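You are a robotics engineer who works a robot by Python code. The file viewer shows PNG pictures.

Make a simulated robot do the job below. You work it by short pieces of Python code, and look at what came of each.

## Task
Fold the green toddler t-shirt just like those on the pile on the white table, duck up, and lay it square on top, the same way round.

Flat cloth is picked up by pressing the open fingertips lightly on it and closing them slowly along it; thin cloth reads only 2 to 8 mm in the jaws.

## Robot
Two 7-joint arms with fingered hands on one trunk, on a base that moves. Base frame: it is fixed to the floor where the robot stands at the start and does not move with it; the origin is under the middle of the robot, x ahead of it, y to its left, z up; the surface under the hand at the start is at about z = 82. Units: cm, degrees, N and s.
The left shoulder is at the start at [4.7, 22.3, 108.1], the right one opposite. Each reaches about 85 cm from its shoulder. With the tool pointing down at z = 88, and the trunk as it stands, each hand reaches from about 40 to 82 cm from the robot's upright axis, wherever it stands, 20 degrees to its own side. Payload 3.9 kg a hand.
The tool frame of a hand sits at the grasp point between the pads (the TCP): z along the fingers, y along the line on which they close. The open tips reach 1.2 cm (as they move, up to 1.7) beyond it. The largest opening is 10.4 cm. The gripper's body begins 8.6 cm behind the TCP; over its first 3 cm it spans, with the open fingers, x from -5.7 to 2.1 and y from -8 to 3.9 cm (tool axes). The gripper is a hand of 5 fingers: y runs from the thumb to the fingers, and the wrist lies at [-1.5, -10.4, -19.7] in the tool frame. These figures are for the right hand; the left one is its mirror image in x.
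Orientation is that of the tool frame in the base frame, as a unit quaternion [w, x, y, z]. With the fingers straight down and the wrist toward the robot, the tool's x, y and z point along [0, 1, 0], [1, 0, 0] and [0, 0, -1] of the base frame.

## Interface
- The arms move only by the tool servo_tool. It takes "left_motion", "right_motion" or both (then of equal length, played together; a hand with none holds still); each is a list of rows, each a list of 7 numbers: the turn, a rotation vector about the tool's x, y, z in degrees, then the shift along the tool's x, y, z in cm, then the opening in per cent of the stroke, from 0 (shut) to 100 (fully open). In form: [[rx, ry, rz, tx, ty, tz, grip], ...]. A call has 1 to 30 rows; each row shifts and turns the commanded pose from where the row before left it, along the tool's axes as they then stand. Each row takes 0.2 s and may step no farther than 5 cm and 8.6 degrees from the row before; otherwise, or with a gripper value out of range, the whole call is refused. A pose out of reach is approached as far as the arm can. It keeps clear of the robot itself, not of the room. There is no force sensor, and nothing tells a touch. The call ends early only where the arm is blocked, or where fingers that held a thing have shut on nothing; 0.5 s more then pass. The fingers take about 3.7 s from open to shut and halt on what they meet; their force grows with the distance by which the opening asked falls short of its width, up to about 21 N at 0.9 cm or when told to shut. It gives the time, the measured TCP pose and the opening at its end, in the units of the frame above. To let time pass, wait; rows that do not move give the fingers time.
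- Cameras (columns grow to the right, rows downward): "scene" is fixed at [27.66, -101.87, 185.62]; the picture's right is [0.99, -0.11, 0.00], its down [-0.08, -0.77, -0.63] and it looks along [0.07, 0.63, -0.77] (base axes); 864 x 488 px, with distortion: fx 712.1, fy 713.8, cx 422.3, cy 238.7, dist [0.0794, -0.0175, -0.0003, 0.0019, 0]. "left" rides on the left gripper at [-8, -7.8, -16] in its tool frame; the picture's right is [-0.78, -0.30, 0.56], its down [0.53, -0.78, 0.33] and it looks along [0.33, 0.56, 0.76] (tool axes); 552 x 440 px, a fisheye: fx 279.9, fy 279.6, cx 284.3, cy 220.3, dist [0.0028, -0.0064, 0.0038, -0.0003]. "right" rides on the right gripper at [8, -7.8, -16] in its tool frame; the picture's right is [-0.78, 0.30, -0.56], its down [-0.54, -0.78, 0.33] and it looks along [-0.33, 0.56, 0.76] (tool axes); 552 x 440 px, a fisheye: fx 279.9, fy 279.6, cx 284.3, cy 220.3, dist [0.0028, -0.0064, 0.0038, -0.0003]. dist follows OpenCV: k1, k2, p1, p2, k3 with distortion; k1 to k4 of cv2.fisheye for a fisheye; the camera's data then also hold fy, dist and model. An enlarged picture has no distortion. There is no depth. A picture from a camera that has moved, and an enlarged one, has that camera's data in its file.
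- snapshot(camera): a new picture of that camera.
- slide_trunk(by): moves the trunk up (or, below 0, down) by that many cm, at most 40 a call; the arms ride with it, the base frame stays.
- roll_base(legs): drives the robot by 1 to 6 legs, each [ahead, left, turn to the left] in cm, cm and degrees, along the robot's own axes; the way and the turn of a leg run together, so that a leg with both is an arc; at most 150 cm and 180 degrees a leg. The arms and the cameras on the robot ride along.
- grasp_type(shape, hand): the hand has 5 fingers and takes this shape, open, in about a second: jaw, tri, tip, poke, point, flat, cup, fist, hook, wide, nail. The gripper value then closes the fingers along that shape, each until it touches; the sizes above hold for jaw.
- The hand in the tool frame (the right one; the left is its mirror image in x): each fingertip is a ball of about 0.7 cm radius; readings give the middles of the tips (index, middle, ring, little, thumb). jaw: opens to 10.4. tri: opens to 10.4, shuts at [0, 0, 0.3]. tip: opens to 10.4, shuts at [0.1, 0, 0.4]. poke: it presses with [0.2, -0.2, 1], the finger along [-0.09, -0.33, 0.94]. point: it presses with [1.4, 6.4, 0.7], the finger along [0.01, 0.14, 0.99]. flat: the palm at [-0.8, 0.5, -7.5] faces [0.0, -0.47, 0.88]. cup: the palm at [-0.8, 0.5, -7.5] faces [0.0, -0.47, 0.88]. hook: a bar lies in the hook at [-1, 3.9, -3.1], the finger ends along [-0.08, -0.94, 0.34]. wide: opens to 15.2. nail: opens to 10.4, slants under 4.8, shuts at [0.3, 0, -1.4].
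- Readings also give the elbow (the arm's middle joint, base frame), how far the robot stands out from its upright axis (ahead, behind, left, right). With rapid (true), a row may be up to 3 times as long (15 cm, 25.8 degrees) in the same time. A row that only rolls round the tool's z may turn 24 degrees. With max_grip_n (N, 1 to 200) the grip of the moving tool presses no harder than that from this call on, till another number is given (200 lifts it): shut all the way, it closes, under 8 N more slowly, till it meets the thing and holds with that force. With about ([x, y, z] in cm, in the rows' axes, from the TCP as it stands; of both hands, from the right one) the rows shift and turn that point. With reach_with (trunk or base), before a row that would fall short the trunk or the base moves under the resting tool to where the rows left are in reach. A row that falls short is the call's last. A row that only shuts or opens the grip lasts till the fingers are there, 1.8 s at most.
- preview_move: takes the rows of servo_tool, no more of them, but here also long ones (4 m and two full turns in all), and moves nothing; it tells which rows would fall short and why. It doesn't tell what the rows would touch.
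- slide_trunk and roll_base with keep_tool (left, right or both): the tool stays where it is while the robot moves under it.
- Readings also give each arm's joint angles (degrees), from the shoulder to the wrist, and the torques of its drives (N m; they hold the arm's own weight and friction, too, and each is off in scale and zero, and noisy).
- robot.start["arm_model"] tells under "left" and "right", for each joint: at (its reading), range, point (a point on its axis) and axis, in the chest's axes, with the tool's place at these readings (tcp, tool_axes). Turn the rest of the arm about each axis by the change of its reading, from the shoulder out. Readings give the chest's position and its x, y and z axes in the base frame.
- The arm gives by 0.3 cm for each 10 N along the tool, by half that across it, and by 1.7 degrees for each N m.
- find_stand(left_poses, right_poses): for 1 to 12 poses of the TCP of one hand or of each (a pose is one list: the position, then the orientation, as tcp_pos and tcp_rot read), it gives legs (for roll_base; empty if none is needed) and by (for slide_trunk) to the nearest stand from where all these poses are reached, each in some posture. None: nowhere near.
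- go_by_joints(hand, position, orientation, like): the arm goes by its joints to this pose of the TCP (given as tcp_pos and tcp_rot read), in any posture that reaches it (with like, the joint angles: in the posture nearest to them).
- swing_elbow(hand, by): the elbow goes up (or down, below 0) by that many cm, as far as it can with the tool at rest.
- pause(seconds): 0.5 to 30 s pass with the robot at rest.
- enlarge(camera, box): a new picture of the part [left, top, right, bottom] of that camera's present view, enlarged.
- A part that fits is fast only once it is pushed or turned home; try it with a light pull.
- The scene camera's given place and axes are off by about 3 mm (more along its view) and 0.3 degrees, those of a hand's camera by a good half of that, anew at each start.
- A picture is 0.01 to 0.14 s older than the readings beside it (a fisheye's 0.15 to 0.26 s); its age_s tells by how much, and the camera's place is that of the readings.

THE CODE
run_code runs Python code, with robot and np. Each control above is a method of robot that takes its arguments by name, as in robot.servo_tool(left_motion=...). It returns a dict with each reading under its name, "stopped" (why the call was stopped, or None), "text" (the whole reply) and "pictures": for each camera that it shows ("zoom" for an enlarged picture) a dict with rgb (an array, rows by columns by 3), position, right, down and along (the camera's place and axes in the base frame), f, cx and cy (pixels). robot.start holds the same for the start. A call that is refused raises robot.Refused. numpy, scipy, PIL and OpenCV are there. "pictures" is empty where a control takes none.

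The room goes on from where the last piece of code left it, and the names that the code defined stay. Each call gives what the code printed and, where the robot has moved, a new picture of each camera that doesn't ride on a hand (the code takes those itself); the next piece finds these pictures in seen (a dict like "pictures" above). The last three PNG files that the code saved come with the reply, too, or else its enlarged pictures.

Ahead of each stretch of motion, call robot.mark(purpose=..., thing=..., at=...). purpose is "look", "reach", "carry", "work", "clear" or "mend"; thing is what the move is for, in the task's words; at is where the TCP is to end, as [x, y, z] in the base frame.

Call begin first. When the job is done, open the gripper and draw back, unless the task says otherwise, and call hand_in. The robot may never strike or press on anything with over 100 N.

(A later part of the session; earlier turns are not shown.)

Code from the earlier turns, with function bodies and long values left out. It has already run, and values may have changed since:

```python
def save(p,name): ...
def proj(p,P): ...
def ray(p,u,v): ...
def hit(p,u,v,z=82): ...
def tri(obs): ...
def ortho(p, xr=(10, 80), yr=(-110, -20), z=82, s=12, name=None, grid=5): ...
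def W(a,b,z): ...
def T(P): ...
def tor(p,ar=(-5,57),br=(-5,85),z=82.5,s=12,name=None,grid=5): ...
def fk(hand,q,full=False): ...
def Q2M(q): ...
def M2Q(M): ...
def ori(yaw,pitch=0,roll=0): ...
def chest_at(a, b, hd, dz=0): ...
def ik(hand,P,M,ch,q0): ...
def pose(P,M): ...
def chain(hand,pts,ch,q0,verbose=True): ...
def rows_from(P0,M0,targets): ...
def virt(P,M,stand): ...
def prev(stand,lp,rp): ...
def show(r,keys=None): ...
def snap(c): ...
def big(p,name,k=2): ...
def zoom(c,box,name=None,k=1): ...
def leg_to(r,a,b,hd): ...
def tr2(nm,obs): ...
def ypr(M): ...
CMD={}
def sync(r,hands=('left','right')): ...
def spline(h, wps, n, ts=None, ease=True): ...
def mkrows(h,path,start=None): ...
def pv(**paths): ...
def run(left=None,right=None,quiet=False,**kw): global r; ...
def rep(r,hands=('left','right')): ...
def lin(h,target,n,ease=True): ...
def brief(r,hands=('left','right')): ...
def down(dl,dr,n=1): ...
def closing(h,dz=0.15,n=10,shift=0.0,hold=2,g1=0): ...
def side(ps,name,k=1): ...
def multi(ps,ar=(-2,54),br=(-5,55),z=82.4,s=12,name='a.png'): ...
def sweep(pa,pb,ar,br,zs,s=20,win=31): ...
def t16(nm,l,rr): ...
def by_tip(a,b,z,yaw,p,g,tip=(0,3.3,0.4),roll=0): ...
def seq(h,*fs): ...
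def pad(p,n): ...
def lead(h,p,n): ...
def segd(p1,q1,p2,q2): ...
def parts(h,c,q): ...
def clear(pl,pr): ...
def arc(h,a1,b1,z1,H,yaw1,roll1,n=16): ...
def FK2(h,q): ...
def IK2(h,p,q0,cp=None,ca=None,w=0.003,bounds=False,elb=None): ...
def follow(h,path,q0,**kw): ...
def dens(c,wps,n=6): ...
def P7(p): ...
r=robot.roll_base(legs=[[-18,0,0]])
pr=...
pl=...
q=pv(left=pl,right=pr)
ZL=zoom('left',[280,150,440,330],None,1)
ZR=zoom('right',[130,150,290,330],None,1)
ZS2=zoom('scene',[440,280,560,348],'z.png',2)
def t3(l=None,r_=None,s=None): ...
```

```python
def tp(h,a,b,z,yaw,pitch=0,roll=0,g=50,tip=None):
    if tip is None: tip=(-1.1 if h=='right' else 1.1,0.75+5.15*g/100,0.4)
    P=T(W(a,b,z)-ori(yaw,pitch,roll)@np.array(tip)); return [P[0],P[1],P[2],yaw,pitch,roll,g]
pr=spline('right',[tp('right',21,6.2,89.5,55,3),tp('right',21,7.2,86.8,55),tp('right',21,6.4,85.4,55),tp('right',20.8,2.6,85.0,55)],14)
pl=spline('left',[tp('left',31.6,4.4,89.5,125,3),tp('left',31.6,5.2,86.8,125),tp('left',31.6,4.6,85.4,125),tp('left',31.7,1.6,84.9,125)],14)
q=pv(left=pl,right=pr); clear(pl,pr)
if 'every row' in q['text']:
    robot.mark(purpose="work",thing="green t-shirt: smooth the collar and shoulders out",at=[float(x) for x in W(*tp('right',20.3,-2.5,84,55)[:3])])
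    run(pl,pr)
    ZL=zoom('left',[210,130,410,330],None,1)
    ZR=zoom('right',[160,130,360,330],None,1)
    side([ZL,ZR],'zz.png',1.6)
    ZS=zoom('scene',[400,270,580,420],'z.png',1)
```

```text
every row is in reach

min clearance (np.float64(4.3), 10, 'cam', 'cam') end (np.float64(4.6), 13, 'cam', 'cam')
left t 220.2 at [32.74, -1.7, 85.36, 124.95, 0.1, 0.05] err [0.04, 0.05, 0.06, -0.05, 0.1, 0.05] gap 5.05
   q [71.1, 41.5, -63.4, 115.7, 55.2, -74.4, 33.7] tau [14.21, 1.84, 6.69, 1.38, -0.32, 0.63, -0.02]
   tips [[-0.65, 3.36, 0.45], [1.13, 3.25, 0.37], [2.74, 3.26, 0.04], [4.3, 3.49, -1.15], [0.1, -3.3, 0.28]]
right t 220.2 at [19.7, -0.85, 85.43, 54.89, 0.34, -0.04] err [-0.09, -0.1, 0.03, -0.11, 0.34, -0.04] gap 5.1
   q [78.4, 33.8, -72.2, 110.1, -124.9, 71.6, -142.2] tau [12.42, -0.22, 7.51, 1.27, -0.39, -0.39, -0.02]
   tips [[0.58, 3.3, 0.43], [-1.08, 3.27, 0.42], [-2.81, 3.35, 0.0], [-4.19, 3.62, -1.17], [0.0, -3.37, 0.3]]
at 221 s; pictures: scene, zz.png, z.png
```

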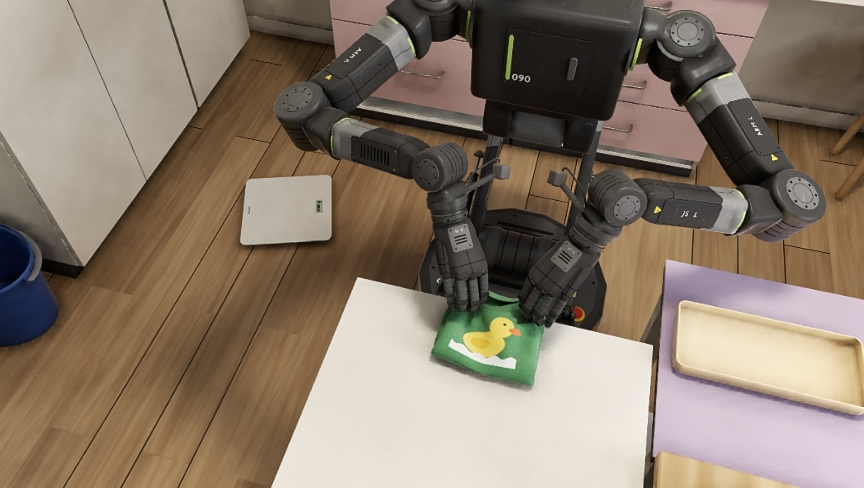

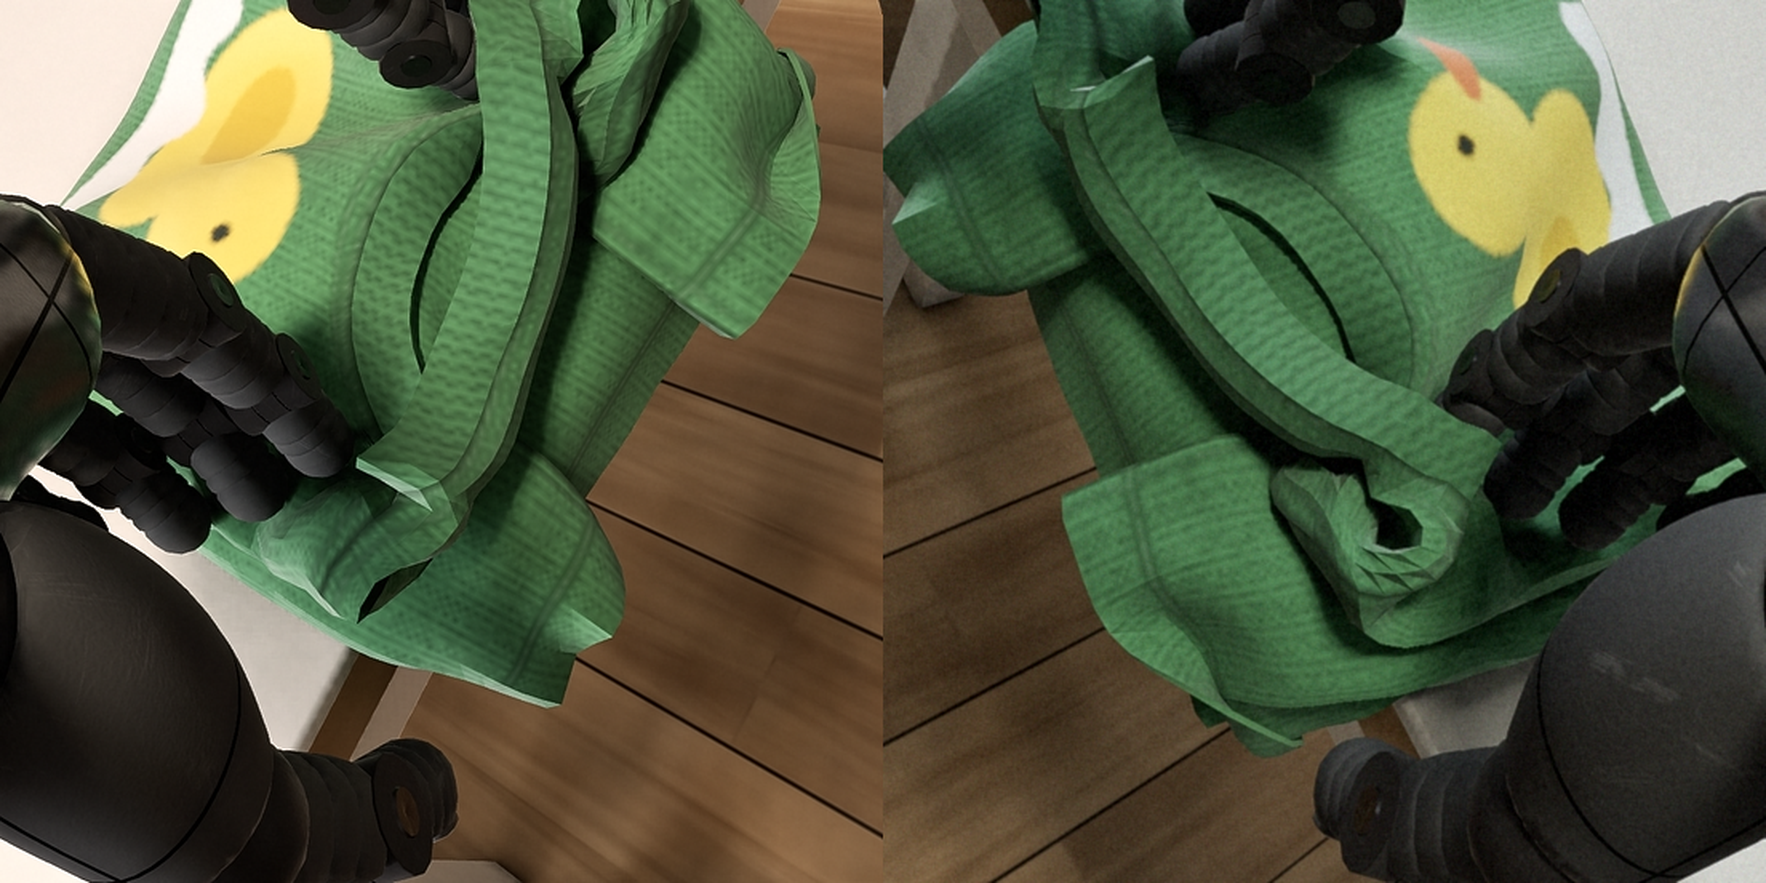

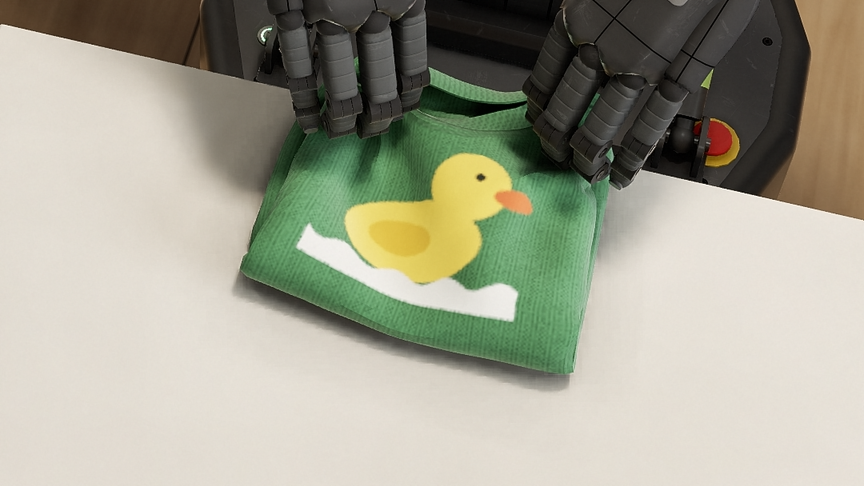

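```python
def t3(l=None,r_=None,s=None,k=1.6,off=883,ks=1,zs=None):
    o=[]
    if l: o.append((ZL,l[0]/k,l[1]/k))
    if r_: o.append((ZR,(r_[0]-off)/k,r_[1]/k))
    if s: o.append((zs or ZS,s[0]/ks,s[1]/ks))
    P,e=tri(o); return np.round(T(P),1),np.round(e,2)
print('eye',t3((221,232),(1466,145),(481,177)))
print('Ltip',t3((357,460),(1150,57)))
print('Rflapcorner',t3((738,337),(1062,494)))
print('Lflap',t3((612,637),(893,221)))
print('Rlump hole',t3((592,30),(1398,528)))
print('Rlumplow',t3((608,182),(1272,485)))
print('neck L end',t3((425,372),(1210,195)))
print('neck R end',t3((480,160),(1354,360)))
for nm,uv in (('foldR',(241,268)),('foldL',(574,375)),('waveR',(297,247)),('waveL',(515,322))):
    print(nm,np.round(T(hit(ZS,*uv,83.5)),1))
L1=snap('left');R1=snap('right')
multi([ZS,R1,L1],ar=(10,40),br=(-10,25),s=20,z=84,name='top.png')
```

```text
eye (array([27.4,  5.2, 85.9]), array([0.1, 0.1, 0.1]))
Ltip (array([30.5, -0.7, 85.6]), array([0., 0.]))
Rflapcorner (array([24.6, -3.6, 79.8]), array([0.1, 0.1]))
Lflap (array([31.3, -3.8, 79.2]), array([0., 0.]))
Rlump hole (array([20.9, -0. , 84.5]), array([0.1, 0.1]))
Rlumplow (array([22.8, -0.4, 81.9]), array([0., 0.]))
neck L end (array([28.3,  0.1, 83.9]), array([0.1, 0.1]))
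neck R end (array([24.1,  0.7, 84.7]), array([0.1, 0.1]))
foldR [16.6 12.  83.5]
foldL [33.7 13.5 83.5]
waveR [19.1 10.  83.5]
waveL [30.5 11.4 83.5]
at 221 s; pictures: top.png
```

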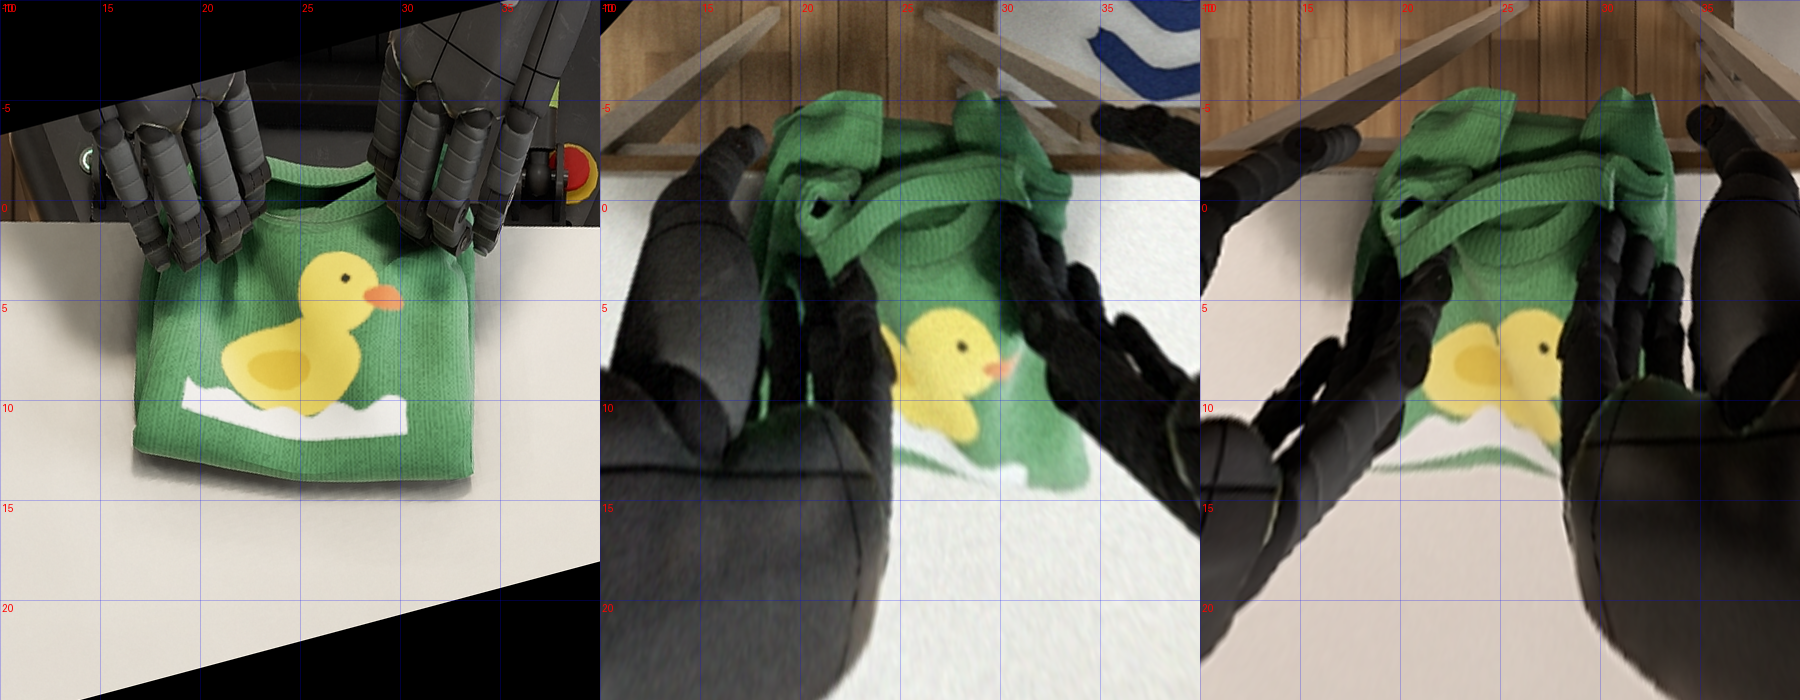

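```python
def ring(h,a,b,z,yaw,pitch,roll,g):
    return tp(h,a,b,z,yaw,pitch,roll,g,tip=(-2.75 if h=='right' else 2.75,0.8+5.2*g/100,0.0))
def thumb_at(h,p):
    return np.round(T(W(*p[:3])+ori(*p[3:6])@np.array([0,-0.8-5.2*p[6]/100,0.3])),1)
cr=CMD['right'].copy(); cl=CMD['left'].copy(); cr[2]+=2.5; cl[2]+=2.5; cr[1]+=0.4; cl[1]+=0.4; cr[6]=cl[6]=42
pr=spline('right',[cr,ring('right',19.8,6.5,88.3,72,0,19,16),ring('right',19.9,7.0,86,78,0,25,10),ring('right',19.9,7.0,83.55,78,0,25,10)],18)
pl=spline('left',[cl,ring('left',32.4,5.2,88.3,108,0,-19,16),ring('left',32.2,5.4,86,102,0,-25,10),ring('left',32.2,5.4,83.55,102,0,-25,10)],18)
print(np.round(pr[-1],1),thumb_at('right',pr[-1]),np.round(pl[-1],1),thumb_at('left',pl[-1]))
print([thumb_at('right',p).tolist() for p in pr[::2]])
q=pv(left=pl,right=pr); clear(pl,pr)
if 'every row' in q['text']:
    run(pl,pr)
    ZL=zoom('left',[210,130,410,330],None,1)
    ZR=zoom('right',[160,130,360,330],None,1)
    side([ZL,ZR],'zz.png',1.6)
    ZS=zoom('scene',[400,270,580,420],'z.png',1)
```

```text
[22.1  5.2 84.7 78.   0.  25.  10. ] [21.9  3.9 84.4] [ 30.    3.6  84.7 102.    0.  -25.   10. ] [30.2  2.3 84.4]
[[17.9, -3.4, 85.8], [18.1, -2.8, 87.6], [18.5, -1.9, 88.1], [19.3, -0.6, 88.5], [20.4, 1.0, 88.8], [21.2, 2.3, 88.9], [21.7, 3.4, 88.3], [21.9, 3.9, 86.9], [21.9, 3.9, 85.1]]
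every row is in reach

min clearance (np.float64(4.0), 7, 'cam', 'cam') end (np.float64(4.4), 17, 'fing', 'fing')
left t 224.8 at [30.06, 3.6, 84.82, 101.94, 0.19, -25.0] err [0.02, 0.01, 0.11, -0.06, 0.19, -0.0] gap 1.07
   q [63.8, 37.9, -56.0, 104.5, 55.1, -64.4, 53.8] tau [13.9, 2.95, 6.01, 2.38, -0.27, 0.71, 0.03]
   tips [[-0.62, 1.24, 0.44], [1.15, 1.26, 0.42], [2.7, 1.27, 0.03], [4.28, 1.55, -1.22], [-0.05, -1.31, 0.33]]
right t 224.8 at [22.01, 5.04, 84.78, 77.81, -0.08, 24.78] err [-0.05, -0.15, 0.07, -0.19, -0.08, -0.22] gap 1.07
   q [71.3, 30.9, -64.9, 97.4, -124.1, 61.3, -123.8] tau [12.58, 0.49, 6.81, 2.27, -0.42, -0.49, 0.01]
   tips [[0.62, 1.38, 0.48], [-1.11, 1.23, 0.41], [-2.72, 1.32, 0.0], [-4.32, 1.51, -1.22], [-0.04, -1.32, 0.22]]
at 225 s; pictures: scene, zz.png, z.png
```

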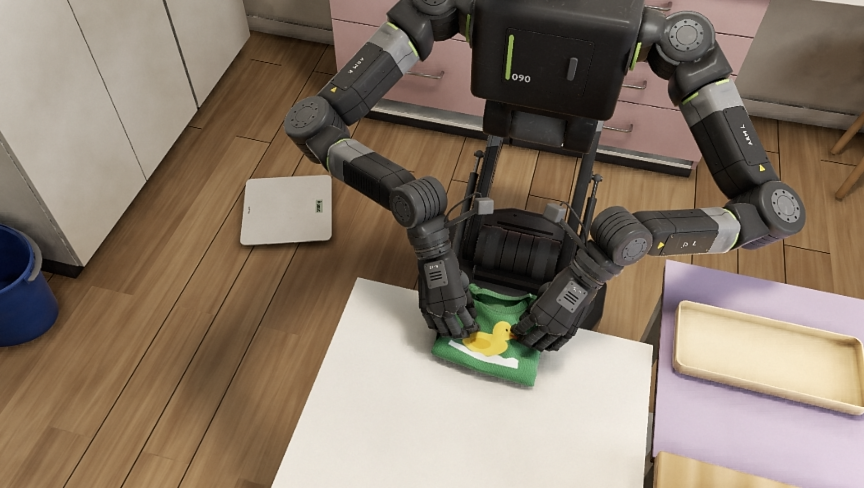

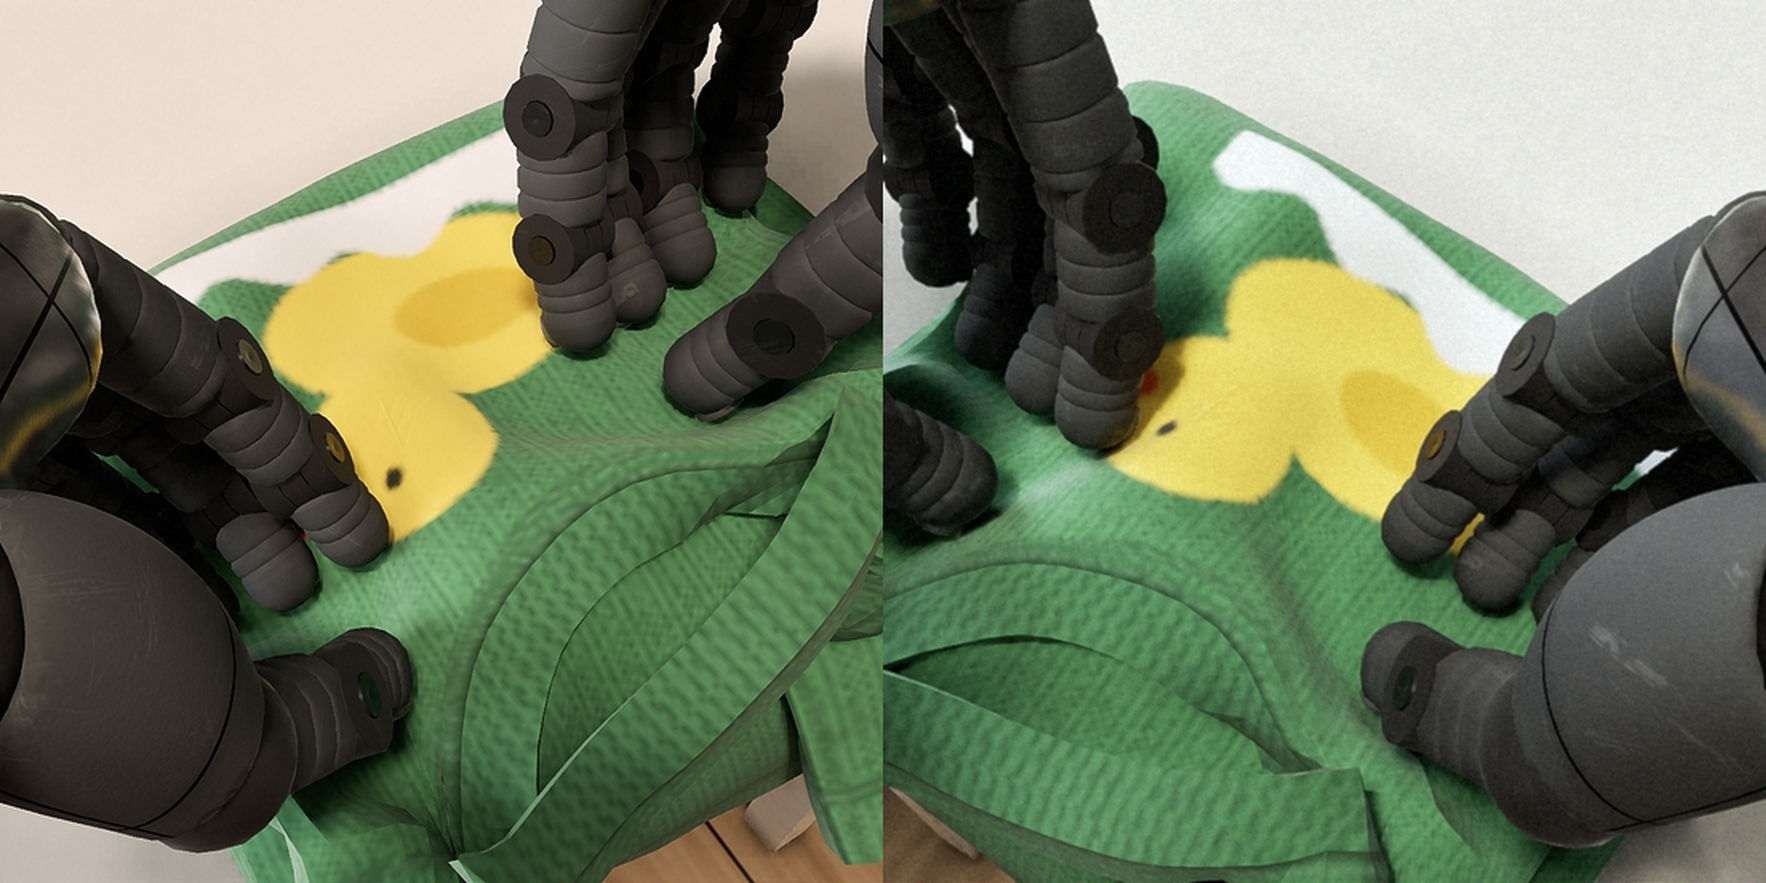

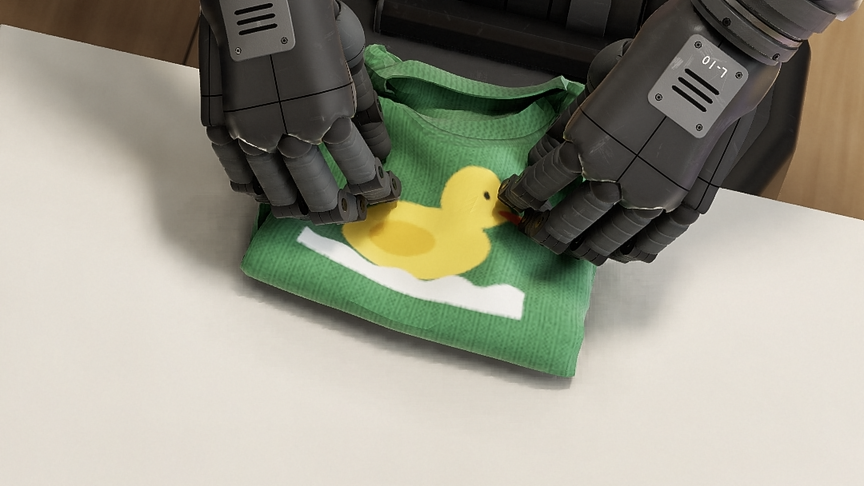

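```python
n=21
pr=np.array([ring('right',19.9,7.0+2.6*u,83.4,78,3*u,25,10+90*u) for u in np.linspace(0,1,n)])
pl=np.array([ring('left',32.2,5.4+1.7*u,83.42,102,3*u,-25,10+76*u) for u in np.linspace(0,1,n)])
print(thumb_at('right',pr[-1]),thumb_at('left',pl[-1]))
q=pv(left=pl,right=pr); clear(pl,pr)
if 'every row' in q['text']:
    run(pl,pr)
    ZL=zoom('left',[210,150,410,350],None,1)
    ZR=zoom('right',[160,150,360,350],None,1)
    side([ZL,ZR],'zz.png',1.6)
    ZS=zoom('scene',[400,270,580,420],'z.png',1)
    L1=snap('left');R1=snap('right')
    multi([ZS,R1,L1],ar=(10,40),br=(-10,25),s=20,z=84,name='top.png')
```

```text
[20.  -2.7 83.7] [31.8 -3.8 83.8]
every row is in reach

min clearance (np.float64(4.4), 0, 'fing', 'fing') end (np.float64(4.7), 20, 'fing', 'fing')
left t 229.6 at [30.94, 1.32, 84.42, 101.87, 3.37, -25.05] err [0.07, -0.05, 0.12, -0.13, 0.37, -0.05] gap 9.22
   q [59.7, 42.0, -55.1, 111.9, 50.7, -62.2, 56.9] tau [13.42, 2.75, 5.95, 2.35, -0.27, 0.73, -0.09]
   tips [[-0.62, 5.2, 0.37], [1.06, 5.3, 0.41], [2.76, 5.5, -0.07], [4.26, 4.79, -1.52], [0.01, -5.3, 0.32]]
right t 229.6 at [21.1, 3.06, 84.32, 78.19, 3.25, 24.82] err [0.02, -0.1, 0.07, 0.19, 0.25, -0.18] gap 10.35
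   q [68.2, 35.0, -64.8, 104.7, -129.4, 59.4, -120.0] tau [12.22, 0.7, 6.94, 2.2, -0.3, -0.48, -0.04]
   tips [[0.7, 5.75, 0.34], [-1.07, 5.79, 0.31], [-2.8, 6.33, -0.18], [-4.29, 5.65, -1.89], [0.0, -5.82, 0.14]]
at 230 s; pictures: scene, zz.png, z.png, top.png
```

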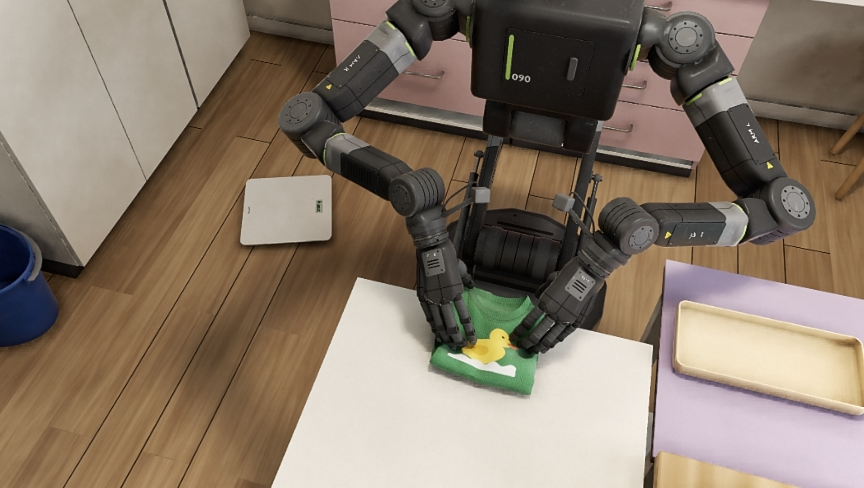

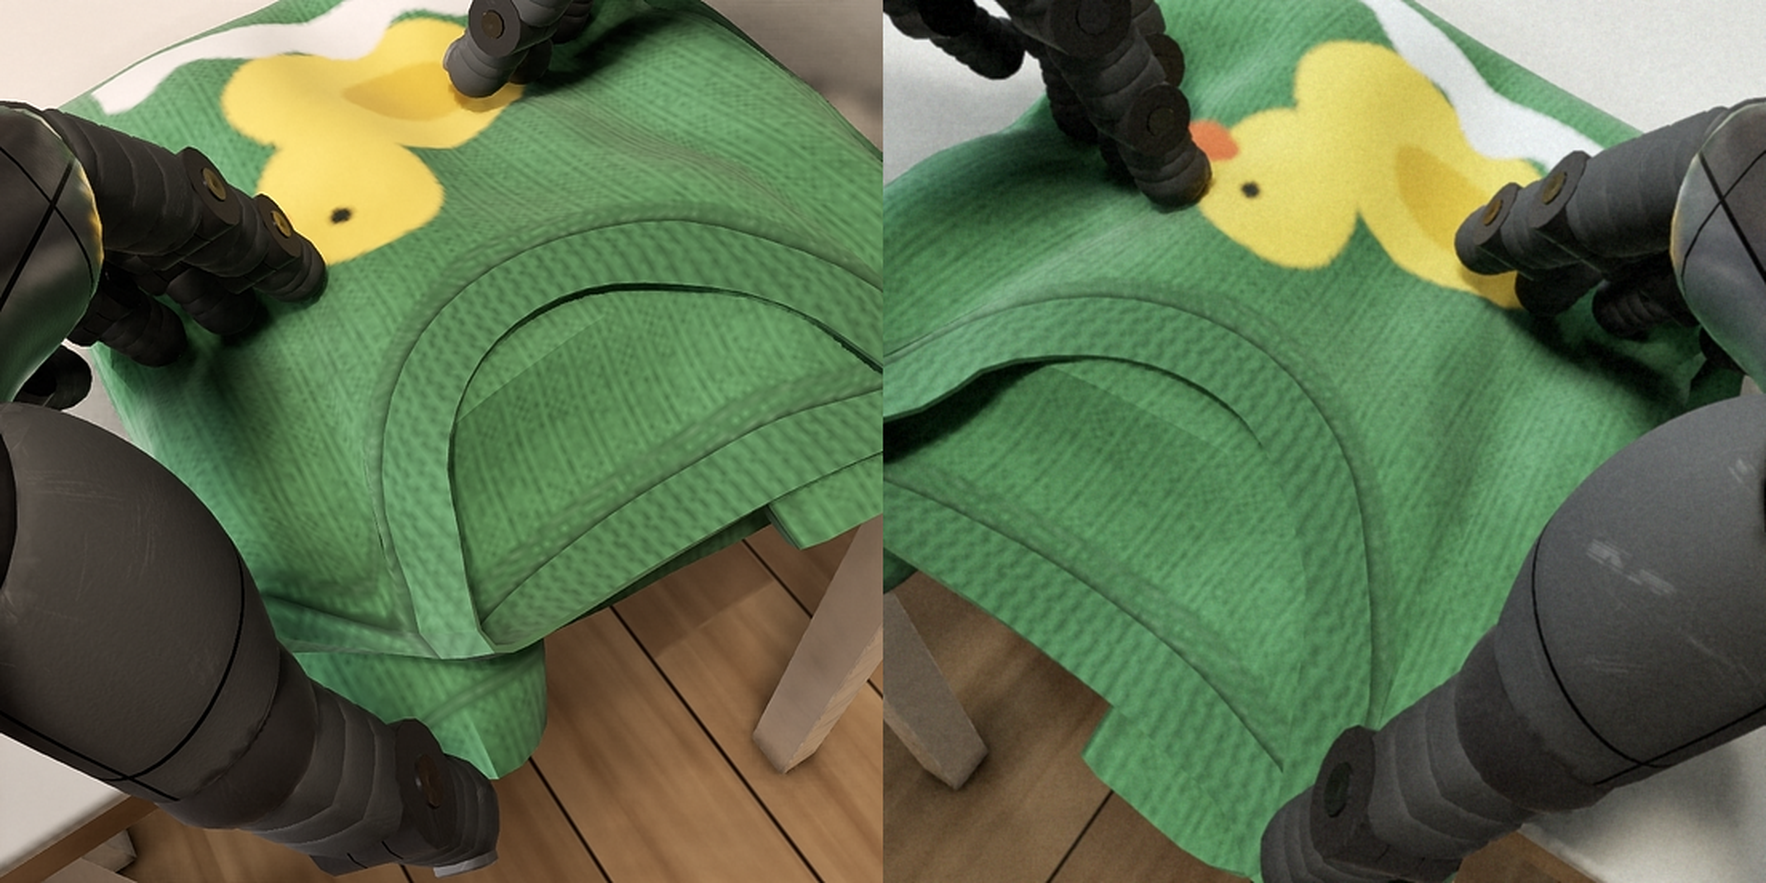

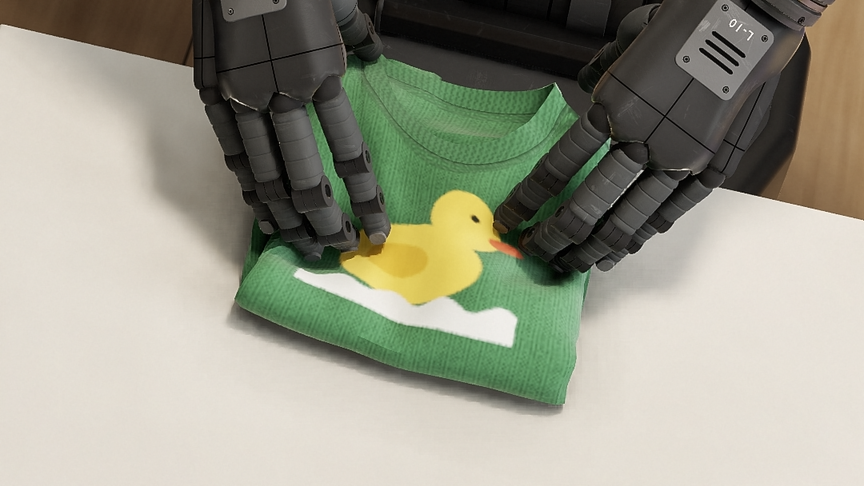

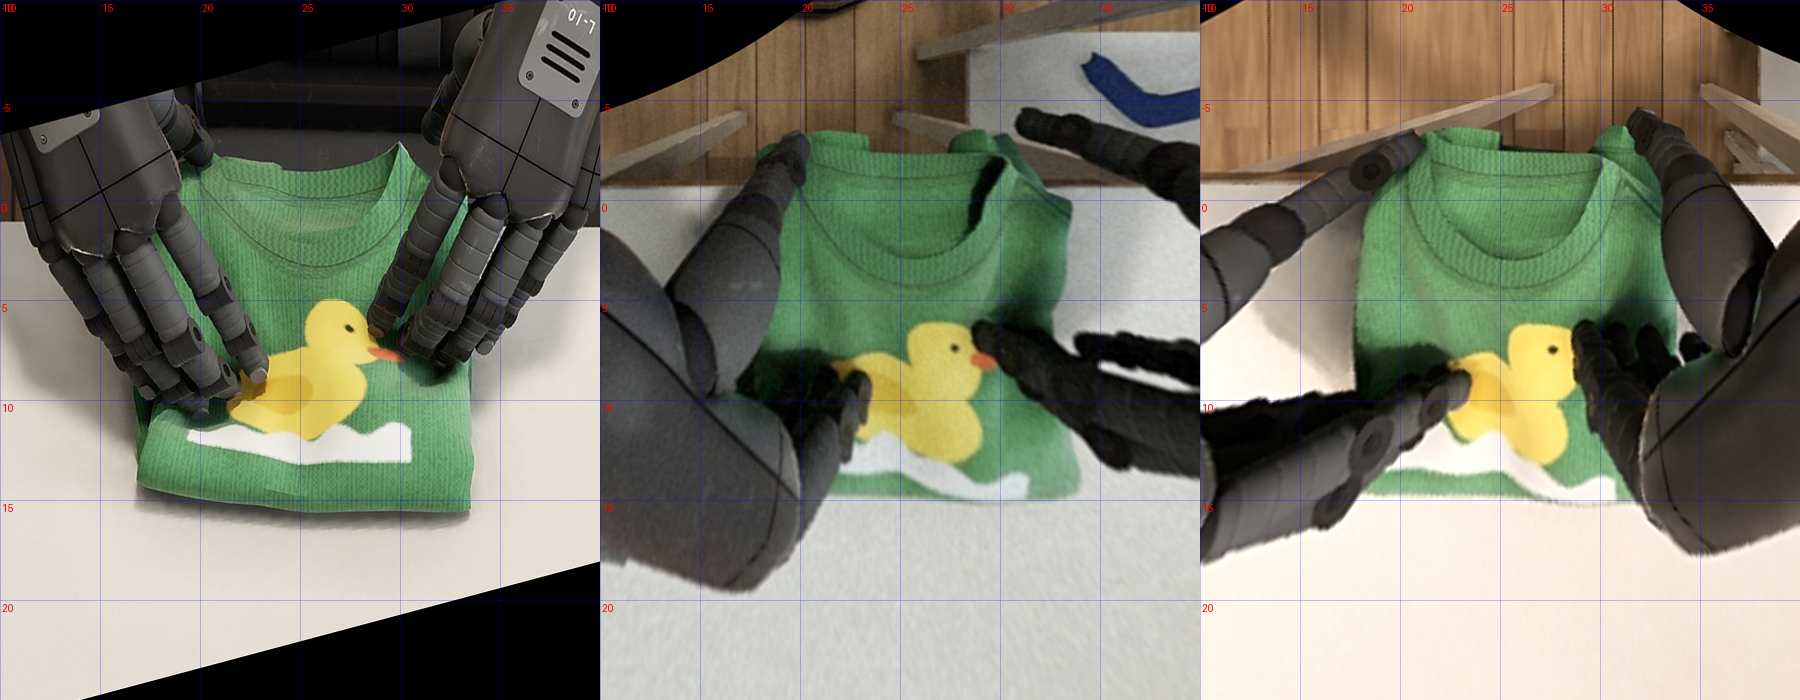

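```python
cr=CMD['right'].copy(); cl=CMD['left'].copy()
cr[1]-=1.3; cl[1]-=2.0
cr2=cr.copy(); cl2=cl.copy(); cr2[2]+=3; cl2[2]+=3; cr2[0]-=0.3; cl2[0]+=0.3
pr=seq('right',lambda h:lin(h,cr,5),lambda h:spline(h,[cr2,[14,-3,94,70,10,12,85],[8,-6,98,65,15,0,75]],13))
pl=seq('left',lambda h:lin(h,cl,5),lambda h:spline(h,[cl2,[34,-4,90.5,110,18,-12,80],[37,-8,91,115,40,0,75]],13))
q=pv(left=pl,right=pr); clear(pl,pr)
if 'every row' in q['text']:
    robot.mark(purpose="clear",thing="green t-shirt: leave the smoothed packet at the edge",at=[float(x) for x in W(8,-6,98)])
    run(pl,pr)
    L1=snap('left');R1=snap('right')
    side([L1,R1],'hands.png',1.5)
    ZS=zoom('scene',[400,270,580,420],'z.png',1)
    multi([ZS,R1,L1],ar=(10,40),br=(-10,25),s=20,z=84,name='top.png')
```

```text
left hand would fall short: row 16, 17, 18 (row 16: joint 4 at its end (1 is at the shoulder); short by 0.7 cm and 3.0 degrees; the last pose is in reach with the trunk moved by 5.0 cm; with reach_with the robot looks for a place from which the rows are in reach)

min clearance (np.float64(4.7), 0, 'fing', 'fing') end (np.float64(23.2), 17, 'fing', 'fing')
at 230 s; pictures: scene
```

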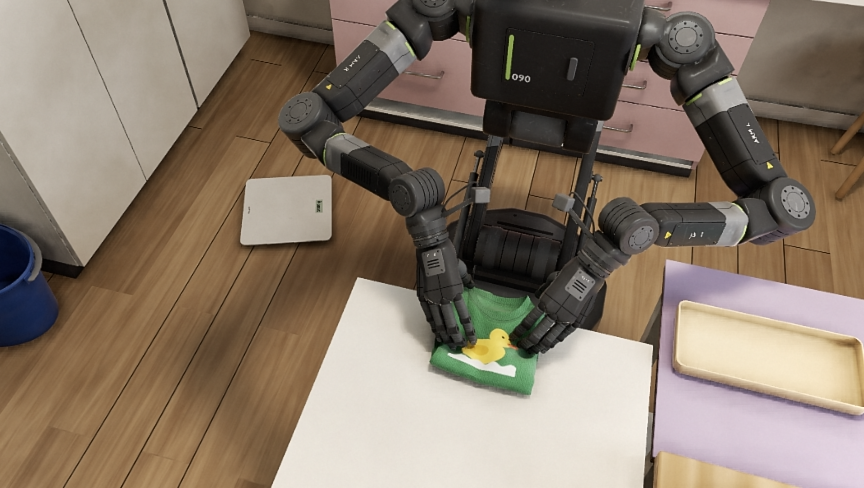

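```python
pl=seq('left',lambda h:lin(h,cl,5),lambda h:spline(h,[cl2,[34,-3,90,110,14,-12,80],[37,-4,90.5,115,26,0,75]],13))
q=pv(left=pl,right=pr); clear(pl,pr)
if 'every row' in q['text']:
    robot.mark(purpose="clear",thing="green t-shirt: leave the smoothed packet at the edge",at=[float(x) for x in W(8,-6,98)])
    run(pl,pr)
    L1=snap('left');R1=snap('right')
    side([L1,R1],'hands.png',1.5)
    ZS=zoom('scene',[400,270,580,420],'z.png',1)
    multi([ZS,R1,L1],ar=(10,40),br=(-10,25),s=20,z=84,name='top.png')
```

```text
every row is in reach

min clearance (np.float64(4.7), 0, 'fing', 'fing') end (np.float64(23.0), 17, 'cam', 'cam')
left t 234.0 at [36.97, -4.08, 90.63, 115.24, 26.05, 0.22] err [-0.03, -0.08, 0.13, 0.24, 0.05, 0.22] gap 7.89
   q [56.1, 58.4, -54.3, 138.1, 27.2, -61.7, 54.0] tau [10.38, 5.13, 5.65, 1.65, -0.7, 0.77, 0.01]
   tips [[-0.61, 4.63, 0.43], [1.18, 4.62, 0.34], [2.69, 4.75, -0.03], [4.34, 4.72, -1.43], [0.03, -4.71, 0.3]]
right t 234.0 at [7.95, -6.15, 97.98, 65.18, 15.06, -0.14] err [-0.05, -0.15, -0.02, 0.18, 0.06, -0.14] gap 7.66
   q [79.9, 60.8, -55.5, 134.7, -119.6, 72.3, -133.9] tau [8.57, 0.98, 6.5, -1.19, -0.74, -0.5, 0.02]
   tips [[0.61, 4.54, 0.42], [-1.1, 4.61, 0.31], [-2.7, 4.71, -0.02], [-4.18, 4.7, -1.41], [-0.02, -4.68, 0.33]]
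at 234 s; pictures: scene, hands.png, z.png, top.png
```

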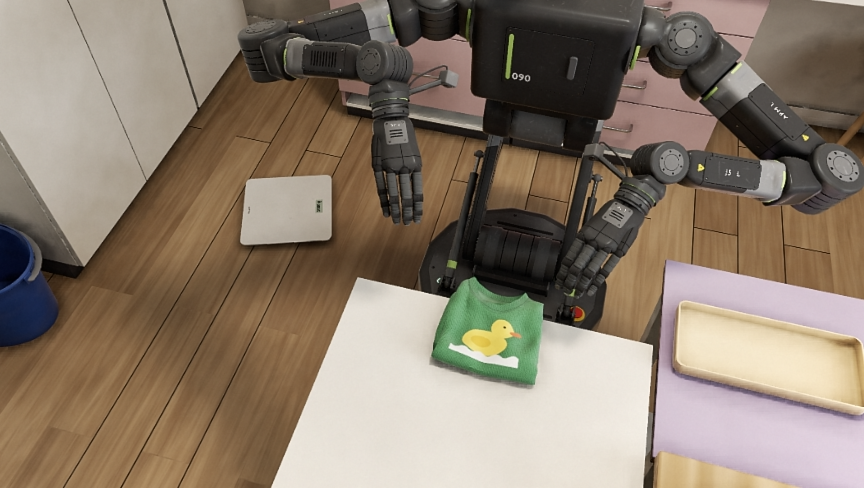

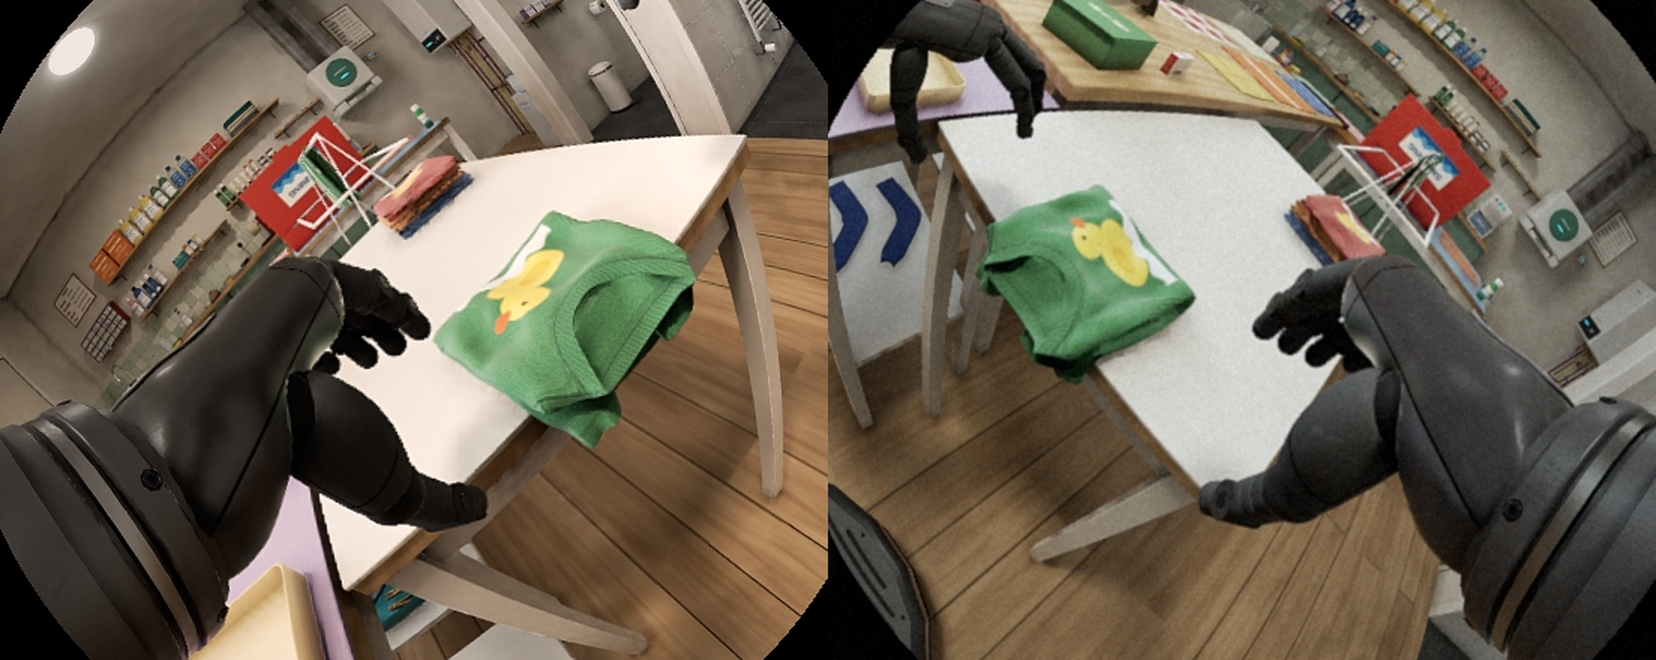

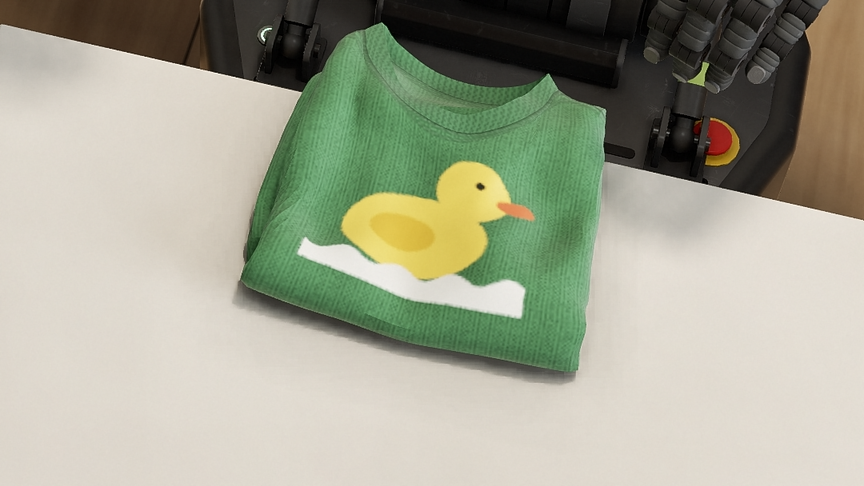

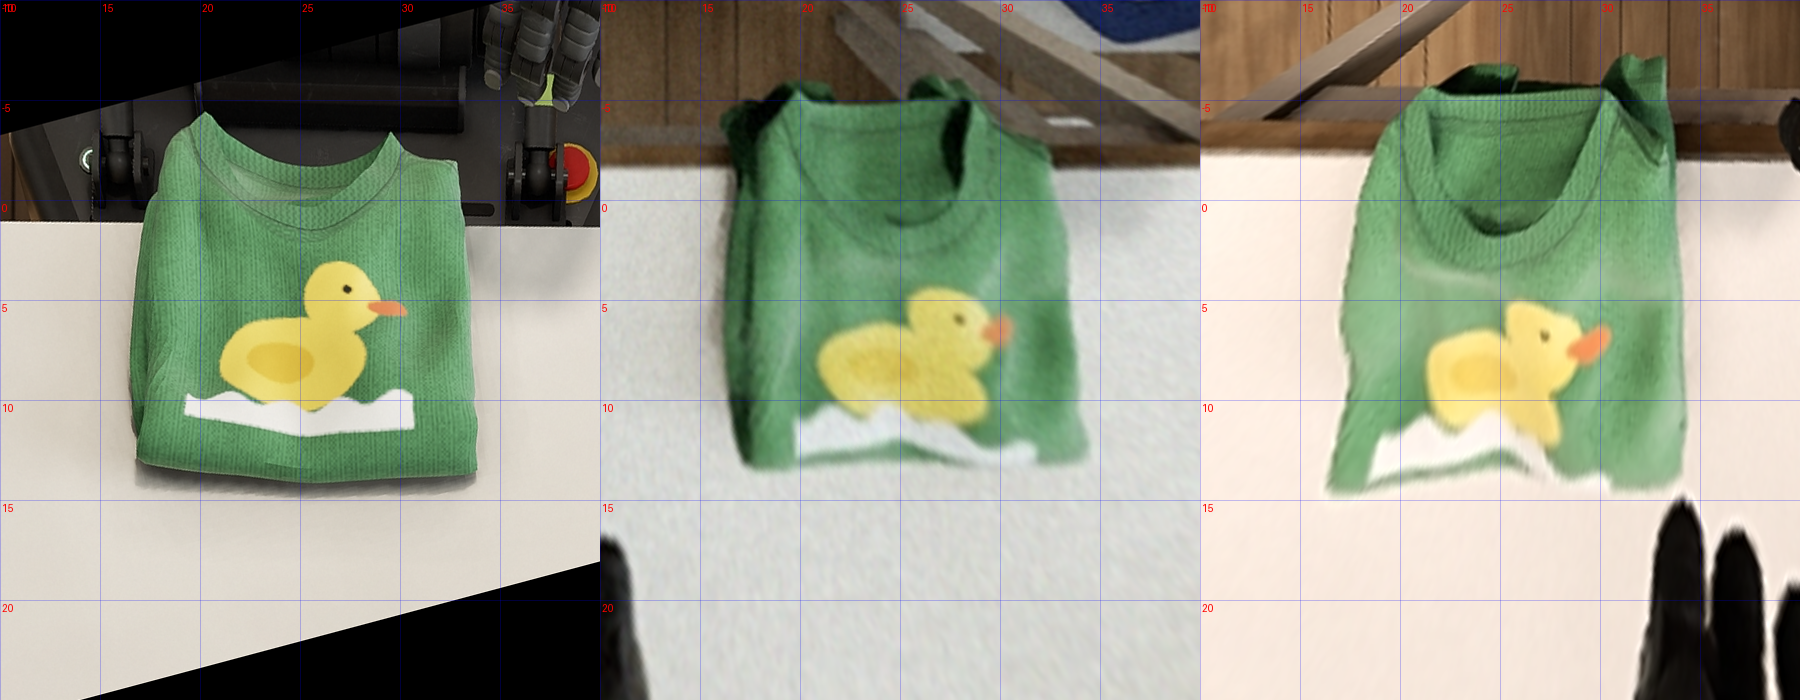

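```python
ZL=zoom('left',[310,140,480,310],None,1)
ZR=zoom('right',[85,115,255,285],None,1)
side([ZL,ZR],'zz.png',1.6)
CP=np.array(r['chest position']); CA=np.array(r['chest axes']).T
qr=np.array(r['right_joint angles']); ql=np.array(r['left_joint angles'])
for tgt in ([14,-6,92,65,35,0],[12,-6,94,65,30,0],[10,-8,96,65,25,0],[16,-8,88,65,50,0]):
    q1,e,ea_,el=IK2('right',tgt,[75,50,-60,125,20,-60,60],bounds=True)
    print(tgt,np.round(q1),round(e,2),np.round(T(el)))
    pts=[]
    for u in np.linspace(0,1,11):
        x,Mx,pp=FK2('right',qr+(q1-qr)*u)
        P=CA@x+CP; M=CA@Mx
        pts.append((np.round(T(P)).astype(int).tolist(),np.round(T(P+M@np.array([8,-7.8,-16]))).astype(int).tolist()))
    print([p[0] for p in pts]); print('  cam',[p[1] for p in pts])
```

```text
[14, -6, 92, 65, 35, 0] [ 60.  57. -65. 142.  11. -59.  65.] 0.21 [-25. -31.  97.]
[[8, -6, 98], [16, -11, 99], [21, -15, 102], [24, -18, 107], [24, -17, 112], [23, -14, 115], [21, -10, 114], [19, -6, 111], [17, -4, 106], [15, -4, 99], [14, -6, 92]]
  cam [[11, -20, 112], [11, -20, 115], [10, -18, 118], [8, -15, 117], [6, -11, 114], [5, -10, 108], [6, -12, 102], [8, -16, 98], [11, -20, 97], [13, -23, 99], [15, -23, 101]]
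[12, -6, 94, 65, 30, 0] [ 68.  61. -64. 142.  26. -60.  61.] 0.08 [-26. -31. 100.]
[[8, -6, 98], [16, -11, 99], [21, -16, 103], [23, -18, 109], [23, -17, 114], [22, -14, 117], [19, -10, 117], [17, -5, 114], [15, -3, 108], [13, -3, 101], [12, -6, 94]]
  cam [[11, -20, 112], [11, -20, 116], [9, -18, 119], [7, -15, 119], [5, -11, 115], [4, -10, 110], [5, -12, 104], [7, -16, 101], [10, -20, 100], [12, -23, 102], [13, -23, 104]]
[10, -8, 96, 65, 25, 0] [ 73.  64. -59. 142.  43. -63.  55.] 0.87 [-27. -32. 103.]
[[8, -6, 98], [16, -12, 100], [21, -16, 104], [23, -19, 111], [22, -18, 117], [20, -14, 120], [18, -9, 120], [15, -5, 116], [13, -3, 110], [11, -4, 103], [10, -7, 96]]
  cam [[11, -20, 112], [11, -21, 116], [9, -19, 120], [6, -15, 120], [4, -12, 117], [3, -10, 112], [4, -12, 107], [6, -16, 103], [8, -20, 103], [10, -23, 105], [11, -23, 107]]
[16, -8, 88, 65, 50, 0] [ 39.  54. -68. 140. -34. -52.  81.] 0.0 [-24. -36.  91.]
[[8, -6, 98], [15, -10, 97], [20, -14, 99], [23, -16, 102], [25, -16, 105], [24, -14, 106], [23, -12, 106], [21, -9, 103], [19, -7, 99], [18, -7, 94], [16, -8, 88]]
  cam [[11, -20, 112], [11, -20, 114], [10, -17, 115], [8, -14, 113], [6, -11, 109], [5, -10, 102], [6, -13, 95], [9, -17, 90], [12, -22, 89], [15, -26, 90], [16, -27, 92]]
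at 234 s; pictures: zz.png
```

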